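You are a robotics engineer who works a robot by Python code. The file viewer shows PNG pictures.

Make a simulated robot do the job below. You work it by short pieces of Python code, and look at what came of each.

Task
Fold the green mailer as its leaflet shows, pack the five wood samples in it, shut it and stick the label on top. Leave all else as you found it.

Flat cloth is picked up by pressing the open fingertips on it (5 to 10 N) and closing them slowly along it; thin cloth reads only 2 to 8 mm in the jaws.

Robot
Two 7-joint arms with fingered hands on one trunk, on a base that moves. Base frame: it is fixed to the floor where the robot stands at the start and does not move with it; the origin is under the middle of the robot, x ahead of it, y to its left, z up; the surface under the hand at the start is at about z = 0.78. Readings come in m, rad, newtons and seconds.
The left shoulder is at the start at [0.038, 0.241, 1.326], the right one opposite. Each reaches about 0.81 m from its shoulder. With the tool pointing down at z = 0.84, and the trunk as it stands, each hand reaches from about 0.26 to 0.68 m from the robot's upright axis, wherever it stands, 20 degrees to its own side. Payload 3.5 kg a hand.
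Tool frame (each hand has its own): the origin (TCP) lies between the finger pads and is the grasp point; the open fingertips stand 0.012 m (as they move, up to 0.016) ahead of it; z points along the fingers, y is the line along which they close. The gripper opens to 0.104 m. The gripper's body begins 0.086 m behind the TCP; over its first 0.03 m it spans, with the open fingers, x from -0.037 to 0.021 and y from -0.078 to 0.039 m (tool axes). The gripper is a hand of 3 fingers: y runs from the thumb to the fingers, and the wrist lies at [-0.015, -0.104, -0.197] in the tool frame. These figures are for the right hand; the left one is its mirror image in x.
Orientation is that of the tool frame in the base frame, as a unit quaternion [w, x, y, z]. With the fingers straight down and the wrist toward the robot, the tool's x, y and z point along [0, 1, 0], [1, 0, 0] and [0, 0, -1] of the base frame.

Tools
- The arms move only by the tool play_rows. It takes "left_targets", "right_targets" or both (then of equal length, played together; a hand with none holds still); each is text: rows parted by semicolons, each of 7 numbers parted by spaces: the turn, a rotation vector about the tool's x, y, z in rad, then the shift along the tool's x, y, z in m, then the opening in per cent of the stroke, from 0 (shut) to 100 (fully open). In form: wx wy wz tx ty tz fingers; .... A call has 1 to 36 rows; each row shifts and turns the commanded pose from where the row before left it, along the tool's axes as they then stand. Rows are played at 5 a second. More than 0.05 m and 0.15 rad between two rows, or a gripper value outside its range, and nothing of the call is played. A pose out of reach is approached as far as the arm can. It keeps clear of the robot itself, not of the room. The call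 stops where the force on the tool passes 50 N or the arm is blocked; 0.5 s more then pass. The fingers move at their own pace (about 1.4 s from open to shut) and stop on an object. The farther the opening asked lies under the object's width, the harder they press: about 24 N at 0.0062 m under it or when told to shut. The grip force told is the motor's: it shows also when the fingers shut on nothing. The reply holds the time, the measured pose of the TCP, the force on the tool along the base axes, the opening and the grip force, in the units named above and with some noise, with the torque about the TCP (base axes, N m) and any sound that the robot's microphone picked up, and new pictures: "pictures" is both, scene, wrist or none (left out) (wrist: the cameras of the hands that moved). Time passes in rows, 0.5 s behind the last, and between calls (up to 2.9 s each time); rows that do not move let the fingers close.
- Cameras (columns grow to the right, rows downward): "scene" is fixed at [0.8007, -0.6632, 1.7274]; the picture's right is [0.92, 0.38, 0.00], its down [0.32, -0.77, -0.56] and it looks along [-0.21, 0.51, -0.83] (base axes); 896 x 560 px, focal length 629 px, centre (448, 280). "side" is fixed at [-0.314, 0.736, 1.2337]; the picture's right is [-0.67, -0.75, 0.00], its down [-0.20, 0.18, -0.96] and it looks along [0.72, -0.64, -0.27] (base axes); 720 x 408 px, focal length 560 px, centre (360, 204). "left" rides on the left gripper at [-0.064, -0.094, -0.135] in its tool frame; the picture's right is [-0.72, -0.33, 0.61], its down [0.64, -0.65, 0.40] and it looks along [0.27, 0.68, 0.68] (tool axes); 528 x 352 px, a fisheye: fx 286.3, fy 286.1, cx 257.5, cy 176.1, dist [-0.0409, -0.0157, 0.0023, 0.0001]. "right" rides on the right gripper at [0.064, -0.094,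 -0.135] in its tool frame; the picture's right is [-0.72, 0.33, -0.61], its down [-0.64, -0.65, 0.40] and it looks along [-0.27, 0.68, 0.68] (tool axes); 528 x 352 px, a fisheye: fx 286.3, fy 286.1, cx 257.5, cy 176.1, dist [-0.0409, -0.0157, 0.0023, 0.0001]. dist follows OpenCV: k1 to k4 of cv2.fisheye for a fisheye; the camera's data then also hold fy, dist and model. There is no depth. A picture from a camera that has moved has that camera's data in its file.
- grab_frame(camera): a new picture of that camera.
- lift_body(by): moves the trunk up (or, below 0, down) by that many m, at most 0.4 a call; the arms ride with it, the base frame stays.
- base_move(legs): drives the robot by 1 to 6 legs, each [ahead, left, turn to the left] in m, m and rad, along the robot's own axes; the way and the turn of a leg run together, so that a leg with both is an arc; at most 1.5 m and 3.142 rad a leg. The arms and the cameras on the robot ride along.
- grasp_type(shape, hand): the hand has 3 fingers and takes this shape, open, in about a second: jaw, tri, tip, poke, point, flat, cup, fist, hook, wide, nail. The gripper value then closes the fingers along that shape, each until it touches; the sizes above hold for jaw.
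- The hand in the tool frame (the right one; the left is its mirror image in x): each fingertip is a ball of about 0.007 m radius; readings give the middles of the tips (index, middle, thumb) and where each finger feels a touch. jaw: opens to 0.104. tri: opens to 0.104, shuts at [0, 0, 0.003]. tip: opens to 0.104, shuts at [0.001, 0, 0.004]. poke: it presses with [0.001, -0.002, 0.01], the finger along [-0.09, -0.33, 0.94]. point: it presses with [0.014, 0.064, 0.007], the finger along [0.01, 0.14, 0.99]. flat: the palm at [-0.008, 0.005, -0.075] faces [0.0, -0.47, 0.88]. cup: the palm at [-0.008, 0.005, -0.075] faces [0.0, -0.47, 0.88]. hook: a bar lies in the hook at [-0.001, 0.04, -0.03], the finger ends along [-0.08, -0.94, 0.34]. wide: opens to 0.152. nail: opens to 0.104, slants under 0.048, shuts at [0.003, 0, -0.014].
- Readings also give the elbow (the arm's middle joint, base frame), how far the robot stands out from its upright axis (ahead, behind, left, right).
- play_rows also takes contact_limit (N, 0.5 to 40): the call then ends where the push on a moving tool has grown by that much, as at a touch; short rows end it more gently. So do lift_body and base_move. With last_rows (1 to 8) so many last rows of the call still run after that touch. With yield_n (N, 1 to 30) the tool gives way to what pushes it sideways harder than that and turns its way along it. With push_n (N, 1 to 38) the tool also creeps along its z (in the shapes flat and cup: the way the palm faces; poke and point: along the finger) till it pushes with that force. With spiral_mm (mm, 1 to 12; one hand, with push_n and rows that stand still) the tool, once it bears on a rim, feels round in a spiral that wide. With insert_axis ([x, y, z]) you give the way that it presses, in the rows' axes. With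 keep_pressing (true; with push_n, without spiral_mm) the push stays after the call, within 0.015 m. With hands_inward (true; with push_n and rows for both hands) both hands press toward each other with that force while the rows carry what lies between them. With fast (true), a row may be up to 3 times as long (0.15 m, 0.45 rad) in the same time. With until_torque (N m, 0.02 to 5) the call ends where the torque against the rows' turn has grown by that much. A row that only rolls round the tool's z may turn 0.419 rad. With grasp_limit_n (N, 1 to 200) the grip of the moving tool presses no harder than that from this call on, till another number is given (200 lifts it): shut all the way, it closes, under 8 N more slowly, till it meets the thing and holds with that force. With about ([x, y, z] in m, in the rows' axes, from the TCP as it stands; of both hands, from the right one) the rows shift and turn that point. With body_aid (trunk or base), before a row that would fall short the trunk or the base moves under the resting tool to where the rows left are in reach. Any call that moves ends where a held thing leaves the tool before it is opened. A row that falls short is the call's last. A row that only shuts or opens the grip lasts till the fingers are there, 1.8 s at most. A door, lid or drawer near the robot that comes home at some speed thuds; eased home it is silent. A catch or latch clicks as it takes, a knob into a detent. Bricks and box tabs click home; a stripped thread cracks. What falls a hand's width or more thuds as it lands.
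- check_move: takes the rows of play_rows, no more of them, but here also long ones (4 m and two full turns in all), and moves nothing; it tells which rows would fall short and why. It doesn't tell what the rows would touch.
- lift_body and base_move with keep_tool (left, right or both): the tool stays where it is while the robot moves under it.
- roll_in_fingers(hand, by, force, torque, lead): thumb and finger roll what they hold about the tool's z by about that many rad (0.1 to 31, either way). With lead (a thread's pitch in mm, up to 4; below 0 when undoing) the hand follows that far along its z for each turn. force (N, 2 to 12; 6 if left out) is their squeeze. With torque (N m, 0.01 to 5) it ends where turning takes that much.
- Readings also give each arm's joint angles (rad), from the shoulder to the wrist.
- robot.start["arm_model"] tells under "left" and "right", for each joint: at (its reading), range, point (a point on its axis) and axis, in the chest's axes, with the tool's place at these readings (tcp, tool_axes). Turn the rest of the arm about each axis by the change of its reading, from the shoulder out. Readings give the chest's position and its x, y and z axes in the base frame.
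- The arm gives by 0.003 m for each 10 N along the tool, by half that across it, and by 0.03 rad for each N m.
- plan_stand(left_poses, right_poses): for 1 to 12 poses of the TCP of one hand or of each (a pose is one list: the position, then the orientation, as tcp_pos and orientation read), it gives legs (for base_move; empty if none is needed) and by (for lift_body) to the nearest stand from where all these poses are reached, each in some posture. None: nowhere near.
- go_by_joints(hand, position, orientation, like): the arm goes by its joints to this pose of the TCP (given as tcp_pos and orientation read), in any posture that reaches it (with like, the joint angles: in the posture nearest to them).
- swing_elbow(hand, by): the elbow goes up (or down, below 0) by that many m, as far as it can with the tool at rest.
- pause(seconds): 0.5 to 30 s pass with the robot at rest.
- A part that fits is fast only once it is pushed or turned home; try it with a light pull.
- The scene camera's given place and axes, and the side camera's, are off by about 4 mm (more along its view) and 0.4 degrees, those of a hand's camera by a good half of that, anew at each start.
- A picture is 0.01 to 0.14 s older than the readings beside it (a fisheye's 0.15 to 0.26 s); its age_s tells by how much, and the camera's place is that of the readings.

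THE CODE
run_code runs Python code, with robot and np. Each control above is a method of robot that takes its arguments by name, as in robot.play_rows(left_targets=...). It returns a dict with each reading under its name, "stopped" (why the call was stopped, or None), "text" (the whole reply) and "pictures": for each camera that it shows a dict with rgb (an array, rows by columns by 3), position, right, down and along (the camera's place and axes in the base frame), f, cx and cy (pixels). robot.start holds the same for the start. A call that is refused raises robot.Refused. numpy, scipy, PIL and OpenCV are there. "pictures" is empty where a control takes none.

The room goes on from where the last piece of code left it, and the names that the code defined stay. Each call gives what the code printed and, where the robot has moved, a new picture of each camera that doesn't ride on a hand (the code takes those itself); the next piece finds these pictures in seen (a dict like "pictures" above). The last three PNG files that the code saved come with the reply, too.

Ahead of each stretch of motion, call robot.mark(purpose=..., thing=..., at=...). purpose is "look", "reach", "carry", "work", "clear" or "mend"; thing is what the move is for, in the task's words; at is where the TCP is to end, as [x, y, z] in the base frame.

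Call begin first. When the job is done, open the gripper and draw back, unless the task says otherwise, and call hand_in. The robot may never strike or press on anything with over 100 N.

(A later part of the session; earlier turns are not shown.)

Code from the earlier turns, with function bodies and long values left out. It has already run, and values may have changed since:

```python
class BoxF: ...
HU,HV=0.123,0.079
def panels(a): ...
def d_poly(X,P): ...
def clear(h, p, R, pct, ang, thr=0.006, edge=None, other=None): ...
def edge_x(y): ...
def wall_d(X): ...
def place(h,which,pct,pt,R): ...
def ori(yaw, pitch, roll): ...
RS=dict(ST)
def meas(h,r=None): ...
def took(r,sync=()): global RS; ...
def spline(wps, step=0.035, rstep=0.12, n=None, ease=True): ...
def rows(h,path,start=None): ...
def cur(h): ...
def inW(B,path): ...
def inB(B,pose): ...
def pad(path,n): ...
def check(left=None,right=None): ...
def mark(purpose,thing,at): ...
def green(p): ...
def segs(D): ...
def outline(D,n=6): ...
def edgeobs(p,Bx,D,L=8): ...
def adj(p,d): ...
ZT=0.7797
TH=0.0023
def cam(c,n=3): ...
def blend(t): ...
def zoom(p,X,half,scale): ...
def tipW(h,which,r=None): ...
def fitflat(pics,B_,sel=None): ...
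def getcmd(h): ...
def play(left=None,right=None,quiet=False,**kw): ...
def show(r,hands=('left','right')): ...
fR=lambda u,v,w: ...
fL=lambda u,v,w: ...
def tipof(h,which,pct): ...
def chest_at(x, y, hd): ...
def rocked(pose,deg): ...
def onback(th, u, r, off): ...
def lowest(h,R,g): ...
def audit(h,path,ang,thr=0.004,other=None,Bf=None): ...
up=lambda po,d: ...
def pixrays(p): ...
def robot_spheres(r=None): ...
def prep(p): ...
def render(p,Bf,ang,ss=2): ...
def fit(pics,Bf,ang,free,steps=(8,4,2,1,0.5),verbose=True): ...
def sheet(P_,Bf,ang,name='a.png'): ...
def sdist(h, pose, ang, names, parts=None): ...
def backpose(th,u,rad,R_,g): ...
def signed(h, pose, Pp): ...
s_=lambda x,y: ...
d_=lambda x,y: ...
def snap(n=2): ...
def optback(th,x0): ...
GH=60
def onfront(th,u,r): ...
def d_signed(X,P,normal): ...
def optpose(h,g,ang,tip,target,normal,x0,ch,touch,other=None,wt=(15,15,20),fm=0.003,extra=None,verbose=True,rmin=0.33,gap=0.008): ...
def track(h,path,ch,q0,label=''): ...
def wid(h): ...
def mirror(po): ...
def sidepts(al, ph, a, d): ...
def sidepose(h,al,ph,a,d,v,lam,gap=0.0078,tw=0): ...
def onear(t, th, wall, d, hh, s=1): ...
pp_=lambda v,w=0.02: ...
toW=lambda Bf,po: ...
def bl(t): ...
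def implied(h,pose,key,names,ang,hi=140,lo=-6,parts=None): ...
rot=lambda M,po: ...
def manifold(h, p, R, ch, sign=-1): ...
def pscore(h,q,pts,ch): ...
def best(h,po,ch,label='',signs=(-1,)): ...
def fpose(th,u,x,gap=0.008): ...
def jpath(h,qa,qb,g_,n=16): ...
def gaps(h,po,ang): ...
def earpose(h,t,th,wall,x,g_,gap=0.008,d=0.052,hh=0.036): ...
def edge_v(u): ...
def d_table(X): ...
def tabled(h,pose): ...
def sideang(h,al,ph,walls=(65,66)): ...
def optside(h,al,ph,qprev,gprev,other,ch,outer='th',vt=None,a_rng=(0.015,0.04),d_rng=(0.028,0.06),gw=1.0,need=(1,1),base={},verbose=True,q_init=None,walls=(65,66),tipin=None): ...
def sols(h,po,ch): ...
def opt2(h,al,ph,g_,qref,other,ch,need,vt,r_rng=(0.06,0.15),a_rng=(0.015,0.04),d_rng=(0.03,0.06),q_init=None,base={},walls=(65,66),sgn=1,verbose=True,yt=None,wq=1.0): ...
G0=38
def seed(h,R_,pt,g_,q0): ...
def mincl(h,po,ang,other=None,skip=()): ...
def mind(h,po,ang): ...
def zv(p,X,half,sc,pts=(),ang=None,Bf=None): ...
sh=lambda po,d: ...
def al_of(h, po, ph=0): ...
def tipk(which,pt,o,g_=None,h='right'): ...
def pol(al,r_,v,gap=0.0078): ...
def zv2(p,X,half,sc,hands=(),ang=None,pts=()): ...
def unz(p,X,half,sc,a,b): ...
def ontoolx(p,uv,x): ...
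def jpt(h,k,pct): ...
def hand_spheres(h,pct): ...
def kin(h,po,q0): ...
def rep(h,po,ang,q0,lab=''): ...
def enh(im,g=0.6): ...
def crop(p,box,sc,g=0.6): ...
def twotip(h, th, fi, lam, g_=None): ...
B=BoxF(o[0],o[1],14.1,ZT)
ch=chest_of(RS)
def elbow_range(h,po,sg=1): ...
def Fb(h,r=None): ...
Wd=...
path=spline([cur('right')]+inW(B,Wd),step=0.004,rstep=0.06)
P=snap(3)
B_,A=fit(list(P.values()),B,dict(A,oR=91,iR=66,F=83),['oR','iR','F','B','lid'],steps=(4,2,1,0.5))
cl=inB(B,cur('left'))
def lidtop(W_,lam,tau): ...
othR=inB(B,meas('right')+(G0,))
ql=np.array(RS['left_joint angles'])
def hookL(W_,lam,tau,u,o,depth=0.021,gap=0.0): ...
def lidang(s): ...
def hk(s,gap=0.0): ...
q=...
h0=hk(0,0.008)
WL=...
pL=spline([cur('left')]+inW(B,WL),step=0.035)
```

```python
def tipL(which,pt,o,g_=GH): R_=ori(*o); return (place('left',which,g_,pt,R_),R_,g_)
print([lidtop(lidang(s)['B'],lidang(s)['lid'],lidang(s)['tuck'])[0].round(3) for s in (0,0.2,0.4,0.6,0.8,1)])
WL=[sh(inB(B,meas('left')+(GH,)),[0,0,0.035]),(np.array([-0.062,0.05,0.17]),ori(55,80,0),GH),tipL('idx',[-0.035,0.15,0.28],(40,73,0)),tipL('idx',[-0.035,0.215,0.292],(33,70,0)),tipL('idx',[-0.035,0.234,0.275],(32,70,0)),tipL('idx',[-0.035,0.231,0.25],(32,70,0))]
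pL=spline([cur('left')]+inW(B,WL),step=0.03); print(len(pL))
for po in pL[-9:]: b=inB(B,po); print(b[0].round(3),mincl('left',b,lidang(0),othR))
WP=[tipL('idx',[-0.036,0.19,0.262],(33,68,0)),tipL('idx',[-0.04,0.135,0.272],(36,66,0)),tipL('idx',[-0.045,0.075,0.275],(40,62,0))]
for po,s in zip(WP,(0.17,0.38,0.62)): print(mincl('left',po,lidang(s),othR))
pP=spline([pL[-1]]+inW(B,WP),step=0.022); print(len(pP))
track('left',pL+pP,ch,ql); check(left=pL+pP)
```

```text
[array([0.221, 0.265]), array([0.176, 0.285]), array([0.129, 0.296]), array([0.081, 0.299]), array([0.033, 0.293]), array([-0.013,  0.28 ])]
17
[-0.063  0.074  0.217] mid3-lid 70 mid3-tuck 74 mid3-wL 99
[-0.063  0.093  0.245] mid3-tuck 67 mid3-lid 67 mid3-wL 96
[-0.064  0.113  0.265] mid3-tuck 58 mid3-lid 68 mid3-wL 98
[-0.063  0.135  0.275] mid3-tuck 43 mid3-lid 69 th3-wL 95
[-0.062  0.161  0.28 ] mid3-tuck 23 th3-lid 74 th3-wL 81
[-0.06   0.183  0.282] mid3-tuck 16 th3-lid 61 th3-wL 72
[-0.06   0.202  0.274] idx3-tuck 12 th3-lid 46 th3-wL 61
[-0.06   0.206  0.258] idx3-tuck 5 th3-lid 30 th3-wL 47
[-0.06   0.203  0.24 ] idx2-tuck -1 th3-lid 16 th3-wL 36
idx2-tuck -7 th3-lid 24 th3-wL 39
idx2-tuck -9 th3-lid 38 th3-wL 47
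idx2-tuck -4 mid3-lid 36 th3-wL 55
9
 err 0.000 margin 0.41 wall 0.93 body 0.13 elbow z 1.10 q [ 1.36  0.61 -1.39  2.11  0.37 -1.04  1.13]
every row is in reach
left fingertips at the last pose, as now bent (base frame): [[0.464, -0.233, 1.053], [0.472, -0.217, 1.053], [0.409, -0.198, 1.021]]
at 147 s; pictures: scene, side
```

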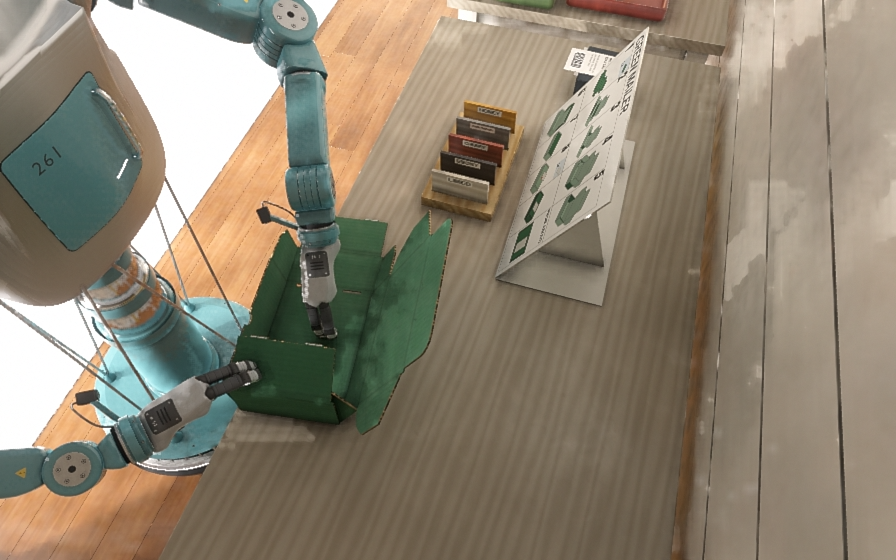

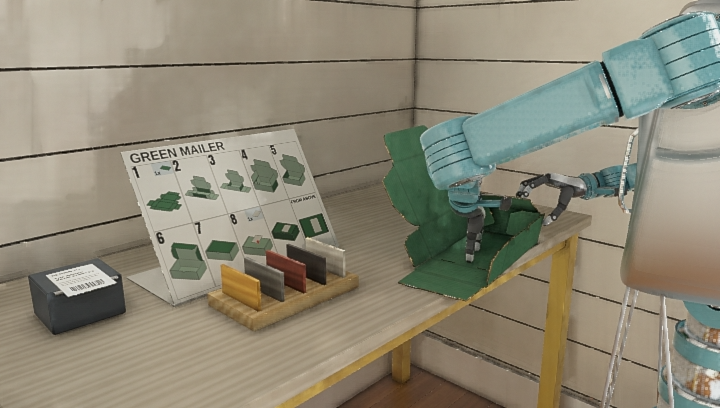

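```python
p1=spline([cur('left')]+inW(B,WL[:3]),step=0.03)
mark('reach','green mailer (lid)',p1[-1][0])
r=play(left=p1)
print('F box',Fb('right'),Fb('left'))
P=snap(2); B,A=fit(list(P.values()),B,A,['x','y','yaw','oR','iR','F','B','lid'],steps=(4,2,1,0.5)); sheet(P,B,dict(A,eFR=92,eBR=110))
print([B.B(tipW('right',k)).round(4) for k in('idx','mid','th')])
```

```text
t 149.8 stopped: None
  left p [ 0.5101 -0.2037  1.0526] dcmd mm [ 1.5 -0.8  0.9] drot [-0.002 -0.003 -0.001] F [0.3, -0.2, -0.4] T [0.01, -0.03, 0.01] w 0.061 0.1
     q [1.477, 0.461, -1.311, 1.693, 0.796, -1.007, 0.761] elbow [0.2238, 0.1071, 1.1667] wall 0.96
  right p [ 0.364  -0.4165  0.8618] dcmd mm [ 2.2 -1.7  1.9] drot [ 0.006 -0.005  0.001] F [-0.3, -2.1, 3.2] T [0.08, -0.1, -0.02] w 0.0574 0.0
     q [0.068, 0.939, -0.522, 1.766, -0.372, 0.443, 1.464] elbow [0.0472, -0.7385, 1.0269] wall 0.13
  * right_touch : [[0.0078, 0.0357, 0.0108], [-0.0078, 0.0348, 0.0112], None]
     rel [array([1.3, 1.3, 7.2]), array([3.2, 0. , 7.2]), None]
F box [ 2.  -0.8  3.2] [ 0.3  0.2 -0.4]
fit [ 0.3996 -0.2933] 15.5 shift mm -2.25 -2.0 {'B': 58.5, 'wR': 6, 'F': 85.5, 'eFR': 112, 'eBR': 120, 'oR': 95.5, 'iR': 54.5, 'lid': 2.8} cost 3434
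[array([ 0.0941, -0.0449,  0.1047]), array([ 0.1064, -0.0343,  0.098 ]), array([ 0.1154, -0.0933,  0.0562])]
at 150 s; pictures: scene, side, a.png
```

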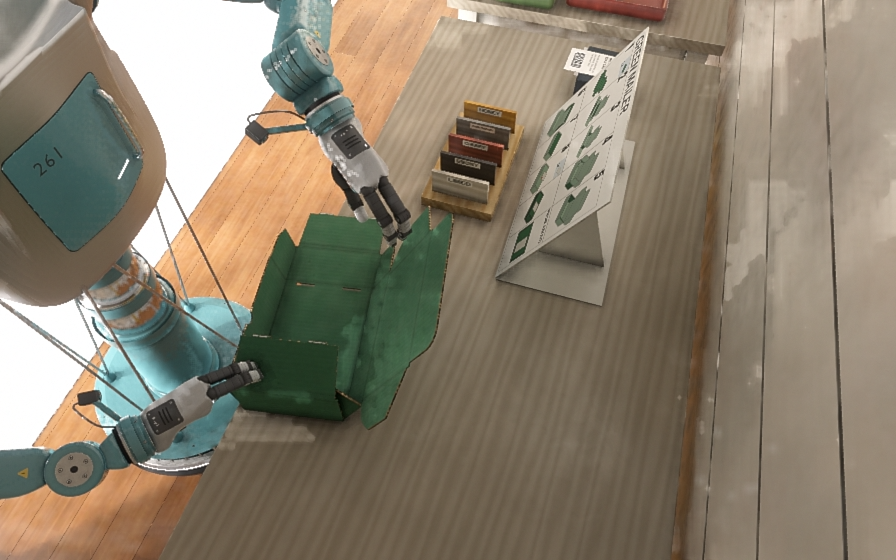

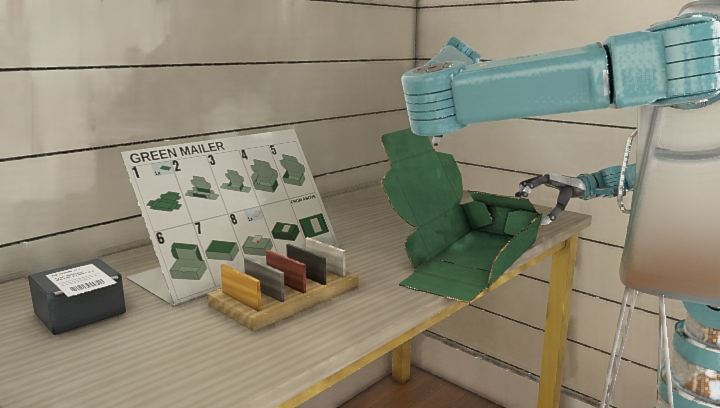

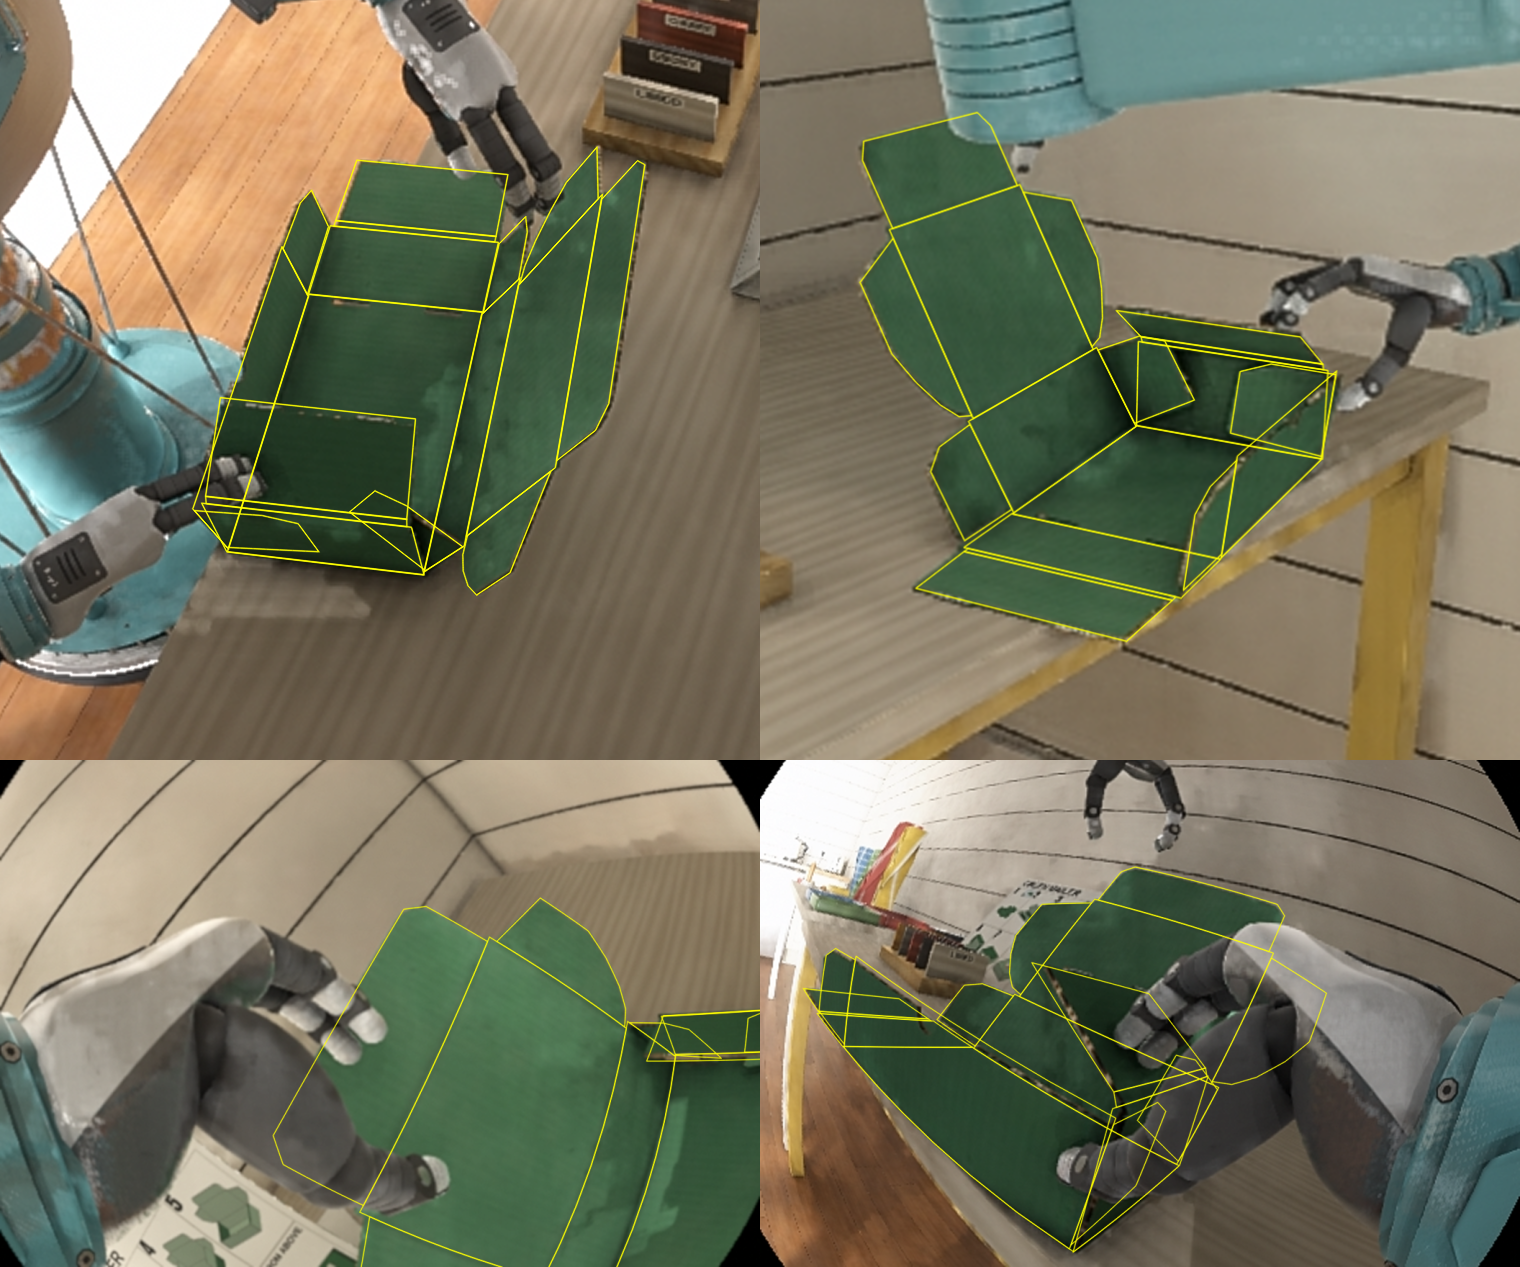

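```python
print(lidtop(A['B'],A['lid'],0)[0])
Wh=[tipL('idx',[-0.035,0.220,0.290],(33,70,0)),tipL('idx',[-0.035,0.240,0.272],(32,70,0)),tipL('idx',[-0.035,0.237,0.247],(32,70,0))]
p2=spline([cur('left')]+inW(B,Wh),step=0.025)
for po in p2: b=inB(B,po); print(b[0].round(3),mincl('left',b,dict(A,eFR=92,eBR=110),othR))
r=play(left=p2,quiet=True)
pP=spline([cur('left')]+inW(B,WP),step=0.022)
mark('work','green mailer (back wall)',pP[-1][0])
r=play(left=pP+[pP[-1]])
print('F box',Fb('right'),Fb('left'))
P=snap(2); B,A=fit(list(P.values()),B,dict(A,B=75,lid=20,tuck=4),['B','lid','tuck','x','y','yaw','oR','iR','F']); sheet(P,B,dict(A,eFR=92,eBR=110))
print([B.B(tipW('right',k)).round(4) for k in('idx','mid','th')])
```

```text
[0.2264 0.2622]
[-0.059  0.146  0.276] mid3-tuck 40 mid3-lid 73 th3-wL 94
[-0.06   0.166  0.279] mid3-tuck 25 th3-lid 76 th3-wL 83
[-0.06   0.188  0.28 ] mid3-tuck 17 th3-lid 63 th3-wL 73
[-0.06   0.209  0.27 ] idx3-tuck 12 th3-lid 44 th3-wL 59
[-0.06   0.212  0.253] idx3-tuck 5 th3-lid 27 th3-wL 45
[-0.06   0.209  0.237] idx2-tuck -0 th3-lid 15 th3-wL 36
t 153.9 stopped: None
  left p [ 0.4319 -0.2091  1.0402] dcmd mm [1.  0.8 0.4] drot [ 0.001 -0.001  0.005] F [0.7, -1.0, 0.3] T [-0.02, -0.04, -0.02] w 0.0618 0.1
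     q [1.285, 0.597, -1.312, 2.138, 0.34, -1.112, 1.087] elbow [0.1834, 0.1446, 1.1193] wall 1.00
  right p [ 0.3629 -0.4161  0.8608] dcmd mm [ 1.1 -1.3  0.9] drot [ 0.004 -0.004 -0.001] F [0.3, 0.0, 3.8] T [0.09, -0.06, -0.05] w 0.0581 0.0
     q [0.07, 0.937, -0.524, 1.765, -0.372, 0.443, 1.464] elbow [0.0455, -0.7356, 1.0223] wall 0.14
  * left_touch : [[-0.0113, 0.0385, -0.0243], None, None]
     rel [array([ -5.3,   0.6, -28.7]), None, None]
  * right_touch : [[0.0098, 0.0381, 0.0119], None, None]
     rel [array([4.2, 2.9, 7.2]), None, None]
F box [0.1 0.3 3.8] [1.2 0.4 0.3]
fit [ 0.3995 -0.2872] 16.6 shift mm -6.0 1.5 {'B': 92, 'wR': 6, 'F': 80.5, 'eFR': 112, 'eBR': 120, 'oR': 95.0, 'iR': 52.0, 'lid': 1.0, 'tuck': 7.5} cost 4197
[array([ 0.0983, -0.0476,  0.1031]), array([ 0.1112, -0.0385,  0.0977]), array([ 0.1189, -0.0981,  0.0553])]
at 154 s; pictures: scene, side, a.png
```

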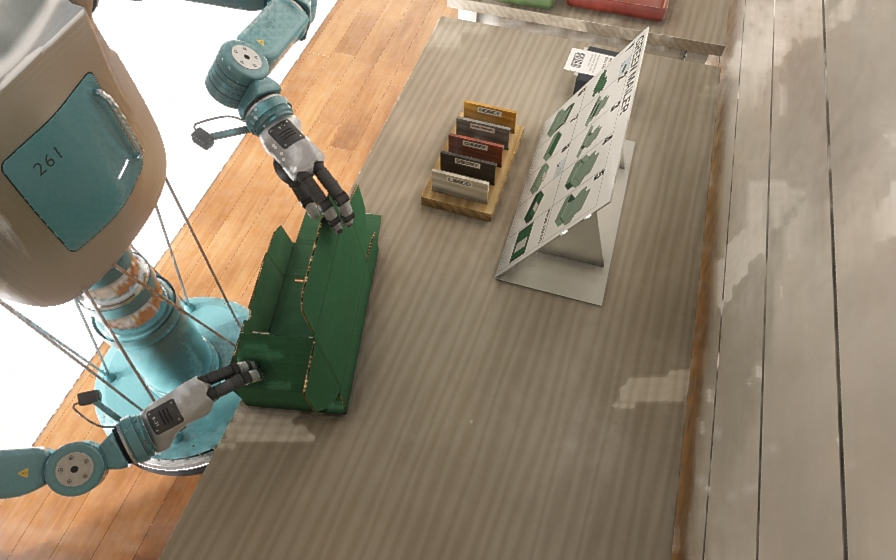

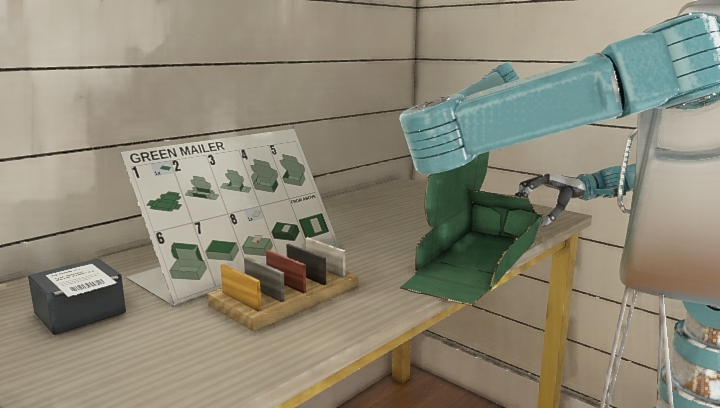

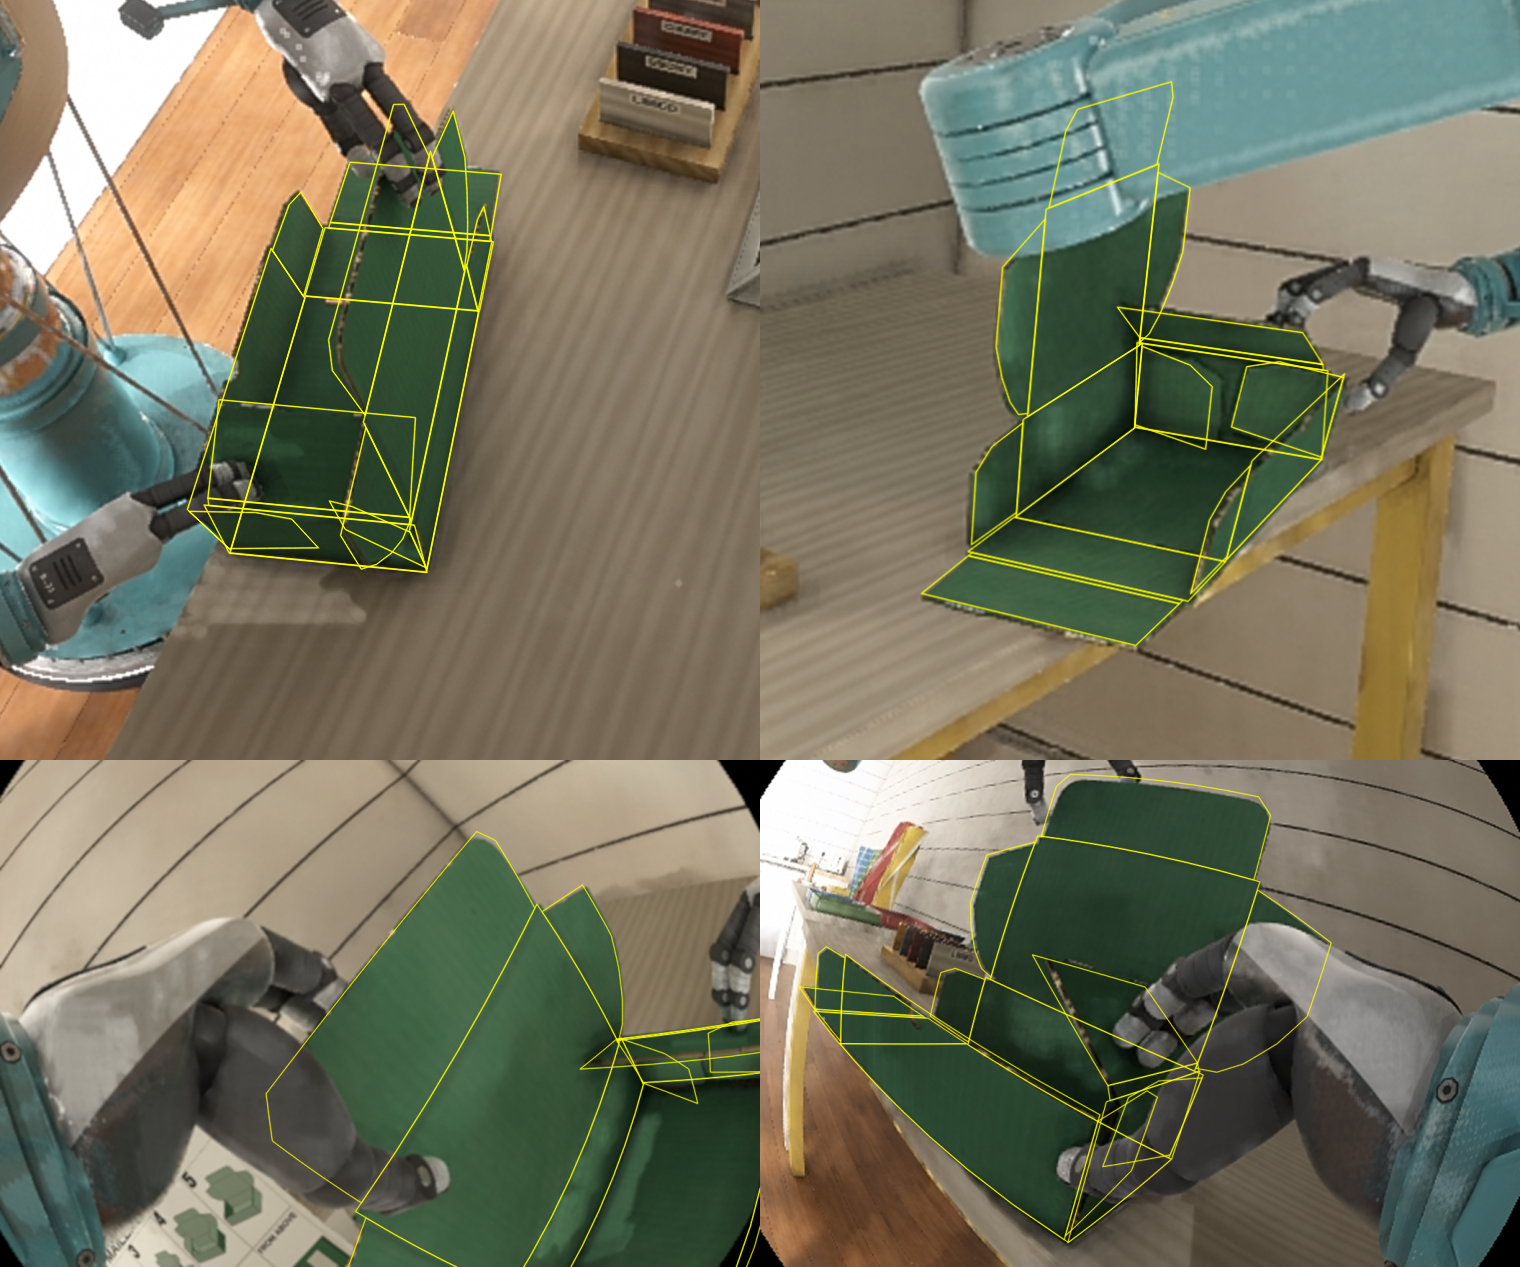

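```python
oth=inB(B,meas('left')+(GH,)); getcmd('right')
def idxpose(idx,th,lam,g_=None,h='right'):
    # index tip at idx, the thumb toward th
    g_=G0 if g_ is None else g_; idx=np.array(idx,float); th=np.array(th,float); fi=idx.copy()
    for i in range(4):
        po=twotip('right',th,fi,lam,g_); fi=idx+po[1]@(tipof('right','fing',g_)-tipof('right','idx',g_))
    po=(place('right','idx',g_,idx,po[1]),po[1],g_); return po if h=='right' else mirror(po)
def tips(h,po): return [(po[0]+po[1]@tipof(h,k,po[2])).round(4) for k in('idx','mid','th')]
print(tips('right',inB(B,cur('right'))))
def qat(h,po,q0,keep=2):
    # the posture with the elbow swung as it is now
    m=manifold(h,*toW(B,po)[:2],ch,1 if q0[5]>0 else -1); q,pts=min(m,key=lambda t:abs(t[0][2]-q0[2])+abs(t[0][1]-q0[1])); return q.round(2),round(wall_d(pts[3]),2)
qr=np.array(RS['right_joint angles'])
for idx,th,lam in [((0.091,-0.048,0.0895),(0.119,-0.098,0.045),14),((0.091,-0.048,0.0895),(0.119,-0.098,0.045),20),((0.087,-0.048,0.085),(0.135,-0.085,0.045),0),((0.083,-0.046,0.078),(0.132,-0.055,0.028),-15),((0.072,-0.04,0.06),(0.132,-0.045,0.035),-20)]:
    po=idxpose(idx,th,lam); print(tips('right',po),'z',po[1][:,2].round(2),qat('right',po,qr))
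```

```text
[array([ 0.0981, -0.0487,  0.1042]), array([ 0.1099, -0.0383,  0.0974]), array([ 0.119 , -0.0978,  0.0548])]
[array([ 0.091 , -0.048 ,  0.0895]), array([ 0.1049, -0.0385,  0.086 ]), array([ 0.119 , -0.0981,  0.0449])] z [-0.43  0.45 -0.78] (array([ 0.01,  0.94, -0.51,  1.94, -0.99,  0.16,  1.87]), np.float64(0.13))
[array([ 0.091 , -0.048 ,  0.0895]), array([ 0.104 , -0.0378,  0.0845]), array([ 0.119 , -0.0981,  0.0449])] z [-0.52  0.39 -0.76] (array([ 0.06,  0.94, -0.52,  1.86, -0.8 ,  0.29,  1.77]), np.float64(0.13))
[array([ 0.087, -0.048,  0.085]), array([ 0.0983, -0.035 ,  0.0847]), array([ 0.135, -0.085,  0.045])] z [-0.39  0.4  -0.83] (array([ 0.16,  0.95, -0.54,  1.84, -1.1 ,  0.44,  1.8 ]), np.float64(0.13))
[array([ 0.083, -0.046,  0.078]), array([ 0.0905, -0.0308,  0.0811]), array([ 0.1334, -0.0555,  0.0265])] z [-0.58  0.49 -0.65] (array([ 0.29,  0.76, -0.54,  1.42, -0.67,  0.94,  1.05]), np.float64(0.17))
[array([ 0.072, -0.04 ,  0.06 ]), array([ 0.0767, -0.0242,  0.0649]), array([ 0.1387, -0.0465,  0.0318])] z [-0.32  0.42 -0.85] (array([ 0.39,  0.82, -0.6 ,  1.64, -1.22,  0.82,  1.46]), np.float64(0.16))
at 154 s; pictures: scene, side
```

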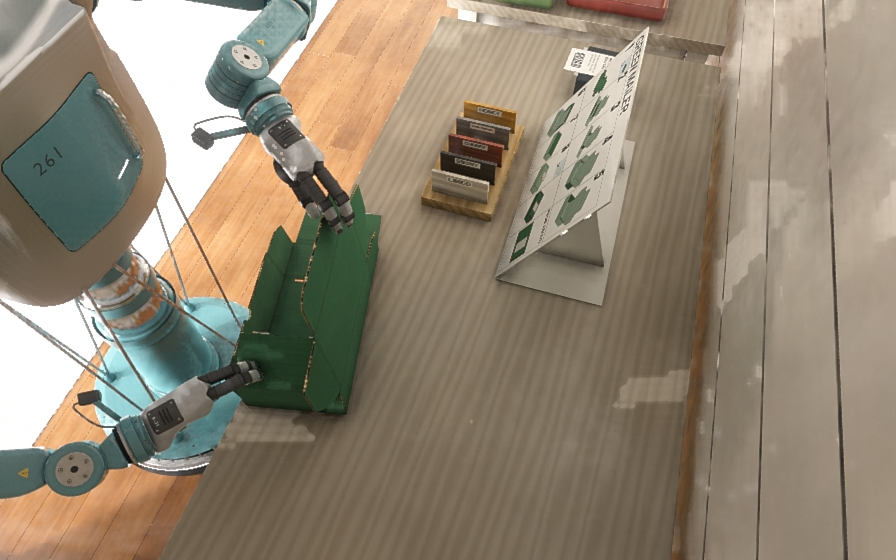

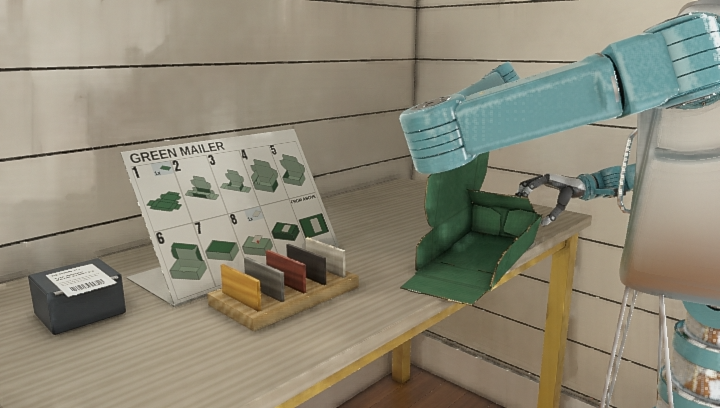

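```python
Wd=[idxpose((0.0945,-0.048,0.0975),(0.131,-0.098,0.052),18),idxpose((0.089,-0.048,0.088),(0.137,-0.082,0.048),2)]
path=spline([cur('right')]+inW(B,Wd),step=0.004,rstep=0.07); print(len(path))
for po in path: print(tips('right',inB(B,po)))
print([qat('right',w,qr) for w in Wd])
mark('work','green mailer (right inner wall)',path[-1][0])
r=play(right=path+[path[-1]]*2)
print('F box',Fb('right'),Fb('left'))
P=snap(2); B,A=fit(list(P.values()),B,dict(A,oR=93,iR=85),['oR','iR','F','B','lid','x','y','yaw'],steps=(4,2,1,0.5)); sheet(P,B,dict(A,eFR=92,eBR=92))
print([B.B(tipW('right',k)).round(4) for k in('idx','mid','th')])
```

```text
9
[array([ 0.0975, -0.0488,  0.1033]), array([ 0.1094, -0.0381,  0.0969]), array([ 0.121 , -0.0975,  0.0548])]
[array([ 0.0969, -0.0487,  0.1021]), array([ 0.1088, -0.0378,  0.0961]), array([ 0.1234, -0.0971,  0.0548])]
[array([ 0.096 , -0.0485,  0.1002]), array([ 0.108 , -0.0374,  0.0949]), array([ 0.1262, -0.0963,  0.0546])]
[array([ 0.0947, -0.0481,  0.0979]), array([ 0.1067, -0.0366,  0.0932]), array([ 0.129 , -0.0952,  0.0544])]
[array([ 0.0933, -0.0483,  0.096 ]), array([ 0.105 , -0.0362,  0.0923]), array([ 0.1315, -0.0927,  0.053 ])]
[array([ 0.092 , -0.0484,  0.0939]), array([ 0.1034, -0.0358,  0.0911]), array([ 0.1337, -0.0899,  0.0513])]
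[array([ 0.0908, -0.0483,  0.0918]), array([ 0.102 , -0.0353,  0.0898]), array([ 0.1356, -0.0872,  0.0497])]
[array([ 0.0899, -0.0482,  0.0898]), array([ 0.1007, -0.0349,  0.0885]), array([ 0.1369, -0.0849,  0.0483])]
[array([ 0.089, -0.048,  0.088]), array([ 0.0996, -0.0344,  0.0872]), array([ 0.1379, -0.0829,  0.0471])]
[(array([ 0.11,  0.93, -0.46,  1.82, -0.96,  0.47,  1.92]), np.float64(0.13)), (array([ 0.2 ,  0.93, -0.52,  1.78, -1.03,  0.55,  1.74]), np.float64(0.13))]
t 156.2 stopped: None
  left p [ 0.4316 -0.2092  1.0402] dcmd mm [0.7 0.7 0.4] drot [-0.001 -0.001  0.   ] F [1.6, -0.2, 0.2] T [0.0, 0.02, 0.02] w 0.0614 0.1
     q [1.285, 0.597, -1.312, 2.138, 0.344, -1.114, 1.086] elbow [0.1834, 0.1446, 1.1193] wall 1.00
  right p [ 0.3728 -0.4171  0.8541] dcmd mm [ 1.4 -0.3  3.8] drot [ 0.009 -0.002 -0.004] F [0.1, -3.6, 7.4] T [0.29, -0.12, -0.06] w 0.058 0.1
     q [0.379, 1.063, -0.813, 1.785, -0.661, 0.419, 1.482] elbow [0.0911, -0.7517, 1.061] wall 0.12
  * left_mean force : [0.05, -0.38, 0.42]
  * right_mean force : [-0.13, -3.98, 8.42]
  * right_touch : [[0.0079, 0.0335, 0.0104], [-0.0066, 0.036, 0.0115], None]
     rel [array([ 2.3, -1.7,  5.7]), array([ 3.9, -0.9,  7.3]), None]
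F box [ 3.8 -1.3  8.4] [ 0.4 -0.1  0.4]
fit [ 0.399  -0.2855] 17.4 shift mm -1.75 0.0 {'B': 90.0, 'wR': 6, 'F': 81.0, 'eFR': 112, 'eBR': 120, 'oR': 95, 'iR': 97, 'lid': 3.8, 'tuck': 7.5} cost 3982
[array([ 0.0908, -0.047 ,  0.0907]), array([ 0.1009, -0.0344,  0.0919]), array([ 0.1383, -0.0845,  0.0508])]
at 156 s; pictures: scene, side, a.png
```

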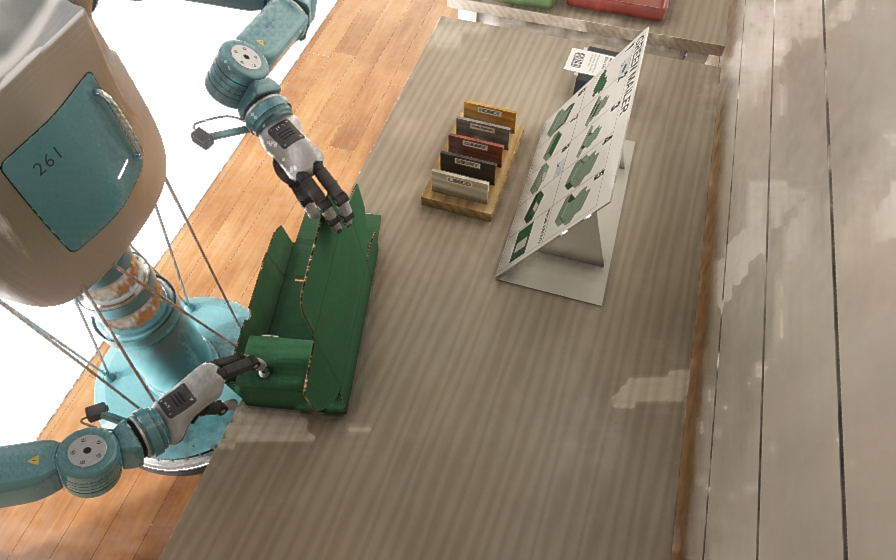

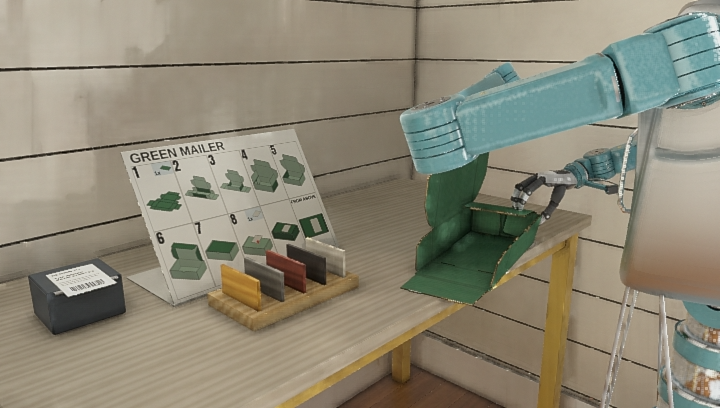

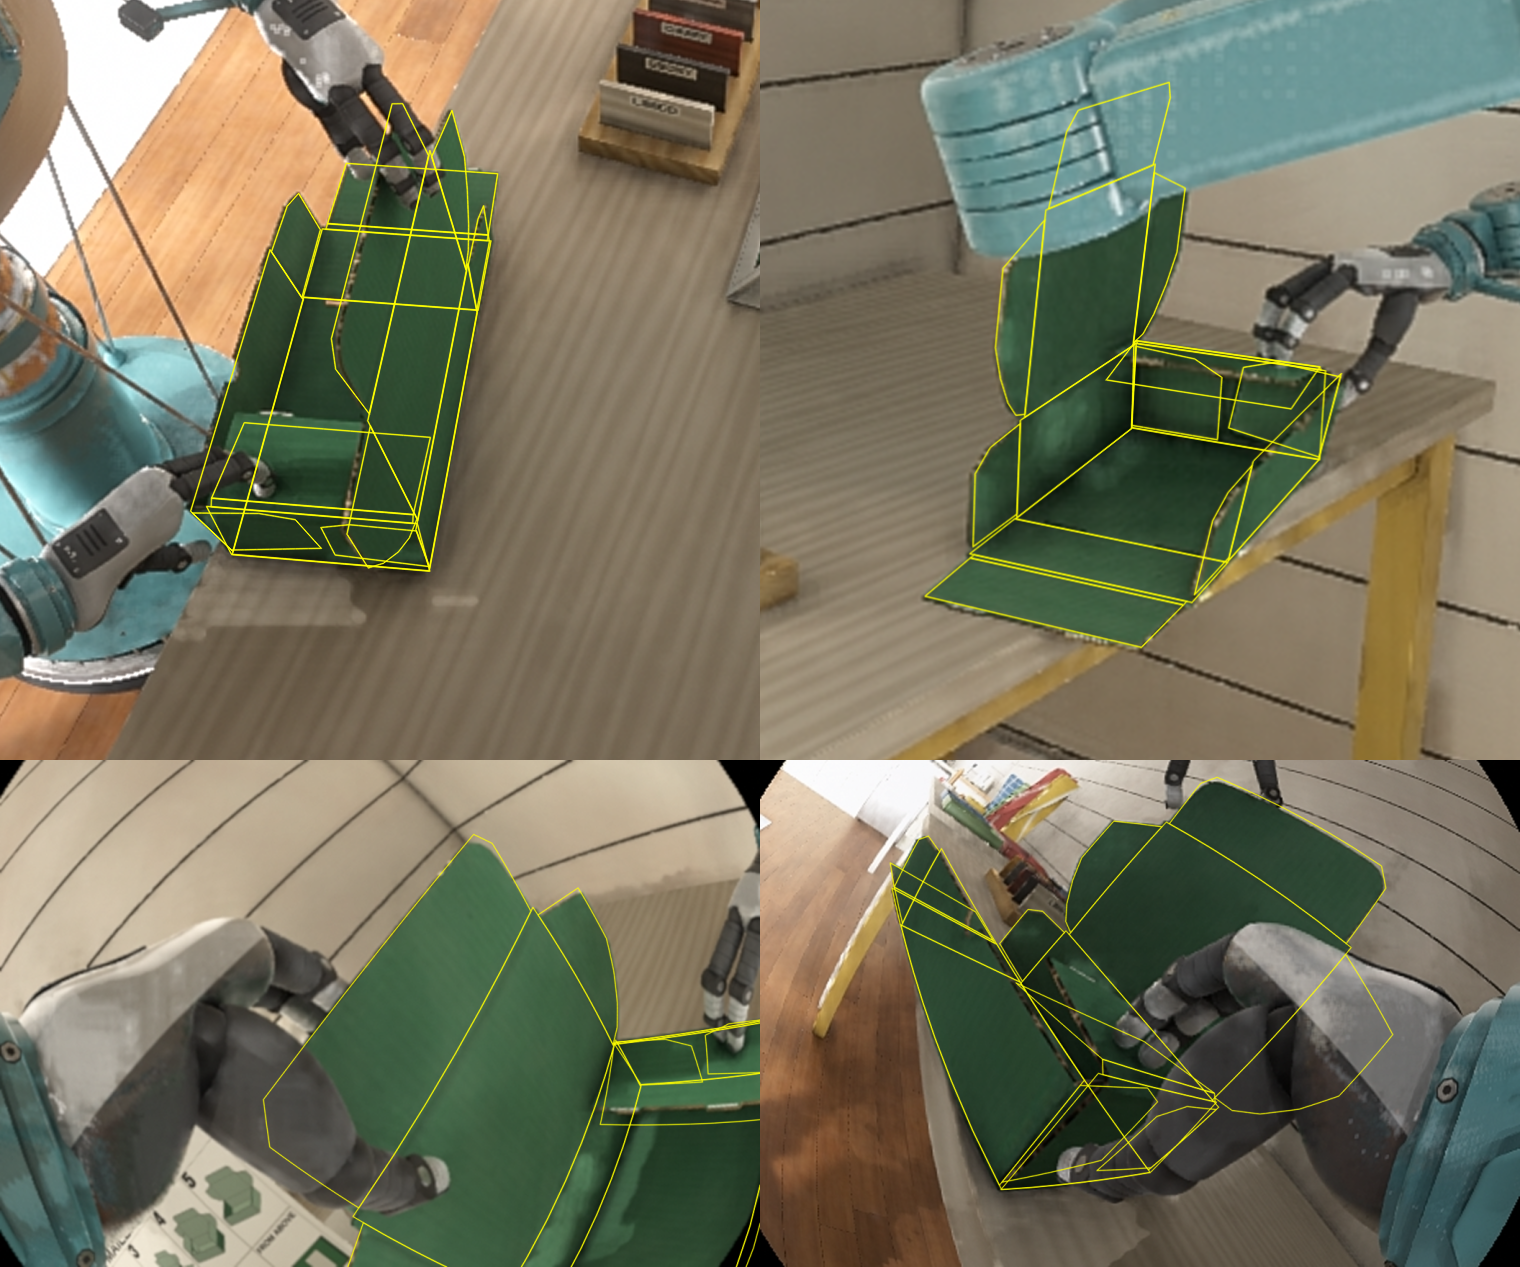

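```python
B=BoxF(0.3992,-0.286,17.1,ZT); qr=np.array(RS['right_joint angles'])
def wallmin(h,po):
    m=manifold(h,*toW(B,po)[:2],ch,1); return round(min(wall_d(p[3]) for q,p in m),3)
for idx,th,lam,g_,ang in [((0.084,-0.045,0.080),(0.133,-0.06,0.032),-15,G0,(92,103)),((0.073,-0.04,0.058),(0.133,-0.045,0.016),-20,G0,(91,123)),((0.073,-0.04,0.058),(0.133,-0.045,0.016),-35,G0,(91,123)),((0.088,-0.038,0.044),(0.1315,-0.034,0.026),-22,21,(90,148)),((0.108,-0.036,0.035),(0.1315,-0.030,0.034),-22,6,(90,180))]:
    po=idxpose(idx,th,lam,g_); a=dict(A,oR=ang[0],iR=ang[1],eFR=90,eBR=90,F=84)
    print(tips('right',po),'z',po[1][:,2].round(2),qat('right',po,qr),wallmin('right',po),'\n     ',clear('right',*po,a,0.006,edge=edge_v(0.13),other=oth))
```

```text
[array([ 0.084, -0.045,  0.08 ]), array([ 0.0931, -0.0307,  0.0832]), array([ 0.1346, -0.0608,  0.0302])] z [-0.5   0.54 -0.68] (array([ 0.4 ,  0.95, -0.88,  1.55, -0.25,  0.67,  0.79]), np.float64(0.14)) 0.122 
      ['th3-eFR 6', 'th3-oR 4', 'idx3-iR -2']
[array([ 0.073, -0.04 ,  0.058]), array([ 0.0787, -0.0244,  0.0625]), array([ 0.1324, -0.0449,  0.0164])] z [-0.48  0.46 -0.75] (array([ 0.52,  0.86, -0.88,  1.43, -0.61,  0.81,  0.97]), np.float64(0.15)) 0.139 
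      ['th3-eFR 4', 'th3-oR 2', 'idx3-iR -3']
[array([ 0.073, -0.04 ,  0.058]), array([ 0.0807, -0.0267,  0.0657]), array([ 0.1324, -0.0449,  0.0165])] z [-0.39  0.67 -0.64] (array([ 0.36,  0.89, -0.83,  1.54, -0.35,  0.63,  0.54]), np.float64(0.15)) 0.13 
      ['idx1-F 5', 'th3-eFR 4', 'th3-oR 2', 'idx3-iR -3']
[array([ 0.088, -0.038,  0.044]), array([ 0.0912, -0.0222,  0.0497]), array([ 0.1318, -0.034 ,  0.0258])] z [-0.38  0.41 -0.83] (array([ 0.6 ,  0.84, -0.86,  1.45, -0.93,  0.88,  1.15]), np.float64(0.16)) 0.141 
      ['th3-eFR 3', 'th3-oR 1', 'idx3-iR -3']
[array([ 0.108, -0.036,  0.035]), array([ 0.1088, -0.0202,  0.0414]), array([ 0.1325, -0.0301,  0.0338])] z [-0.16  0.39 -0.91] (array([ 0.62,  0.82, -0.79,  1.59, -1.41,  0.95,  1.47]), np.float64(0.16)) 0.139 
      ['mid3-eFR 4', 'th3-oR 1', 'mid3-iR -0']
at 156 s; pictures: none, as the robot has not moved
```

```python
Wd=[idxpose((0.088,-0.046,0.079),(0.137,-0.066,0.035),-12),idxpose((0.079,-0.043,0.068),(0.135,-0.053,0.025),-17),idxpose((0.0715,-0.04,0.058),(0.1335,-0.045,0.020),-20)]
path=spline([cur('right')]+inW(B,Wd),step=0.005,rstep=0.08); print(len(path))
for po in path[1::2]: print(tips('right',inB(B,po)))
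mark('work','green mailer (right inner wall)',path[-1][0])
r=play(right=path+[path[-1]]*2)
print('F box',Fb('right'),Fb('left'))
P=snap(2); B,A=fit(list(P.values()),B,dict(A,oR=91,iR=122),['oR','F','B','lid','x','y','yaw'],steps=(2,1,0.5)); sheet(P,B,dict(A,eFR=91,eBR=91))
print([B.B(tipW('right',k)).round(4) for k in('idx','mid','th')])
```

```text
10
[array([ 0.0896, -0.0475,  0.0843]), array([ 0.0999, -0.0338,  0.0849]), array([ 0.1396, -0.0774,  0.0407])]
[array([ 0.088 , -0.046 ,  0.0791]), array([ 0.0977, -0.032 ,  0.0817]), array([ 0.1395, -0.0678,  0.0326])]
[array([ 0.082 , -0.0438,  0.0714]), array([ 0.0898, -0.0289,  0.0748]), array([ 0.1376, -0.0577,  0.0266])]
[array([ 0.076 , -0.0417,  0.0639]), array([ 0.0823, -0.0263,  0.0681]), array([ 0.1351, -0.0499,  0.0224])]
[array([ 0.0715, -0.04  ,  0.058 ]), array([ 0.0768, -0.0243,  0.0627]), array([ 0.1333, -0.045 ,  0.0201])]
t 158.8 stopped: None
  left p [ 0.4314 -0.209   1.0404] dcmd mm [0.5 0.9 0.6] drot [-0.001 -0.001  0.   ] F [0.3, 0.0, 0.1] T [0.01, 0.03, 0.02] w 0.0614 0.0
     q [1.285, 0.597, -1.312, 2.138, 0.344, -1.114, 1.086] elbow [0.1834, 0.1446, 1.1193] wall 1.00
  right p [ 0.3909 -0.3964  0.8257] dcmd mm [0.5 1.3 3.2] drot [ 0.013 -0.003  0.003] F [-0.5, -0.6, 8.3] T [0.24, -0.01, 0.04] w 0.0583 0.1
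     q [0.475, 0.848, -0.775, 1.487, -0.78, 0.817, 1.1] elbow [0.1243, -0.7093, 1.0234] wall 0.15
  * left_mean force : [0.1, 0.14, -0.03]
  * left_touch : [[-0.0131, 0.0385, -0.0244], None, None]
     rel [array([ -7.1,   0.6, -28.8]), None, None]
  * right_mean force : [-0.65, -0.14, 8.14]
  * right_touch : [[0.0066, 0.0324, 0.0062], [-0.0108, 0.0308, 0.0064], None]
     rel [array([ 0.6, -4.3,  1.9]), array([ 0.4, -4.8,  3.5]), None]
F box [-0.1 -0.7  8.1] [-0.1  0.1 -0. ]
fit [ 0.4002 -0.2867] 17.5 shift mm 1.0 0.75 {'B': 89.0, 'wR': 6, 'F': 82.5, 'eFR': 112, 'eBR': 120, 'oR': 96, 'iR': 122, 'lid': 5.2, 'tuck': 7.5} cost 3607
[array([ 0.0678, -0.0397,  0.0615]), array([ 0.0756, -0.0254,  0.0671]), array([ 0.1304, -0.0467,  0.0227])]
at 159 s; pictures: scene, side, a.png
```

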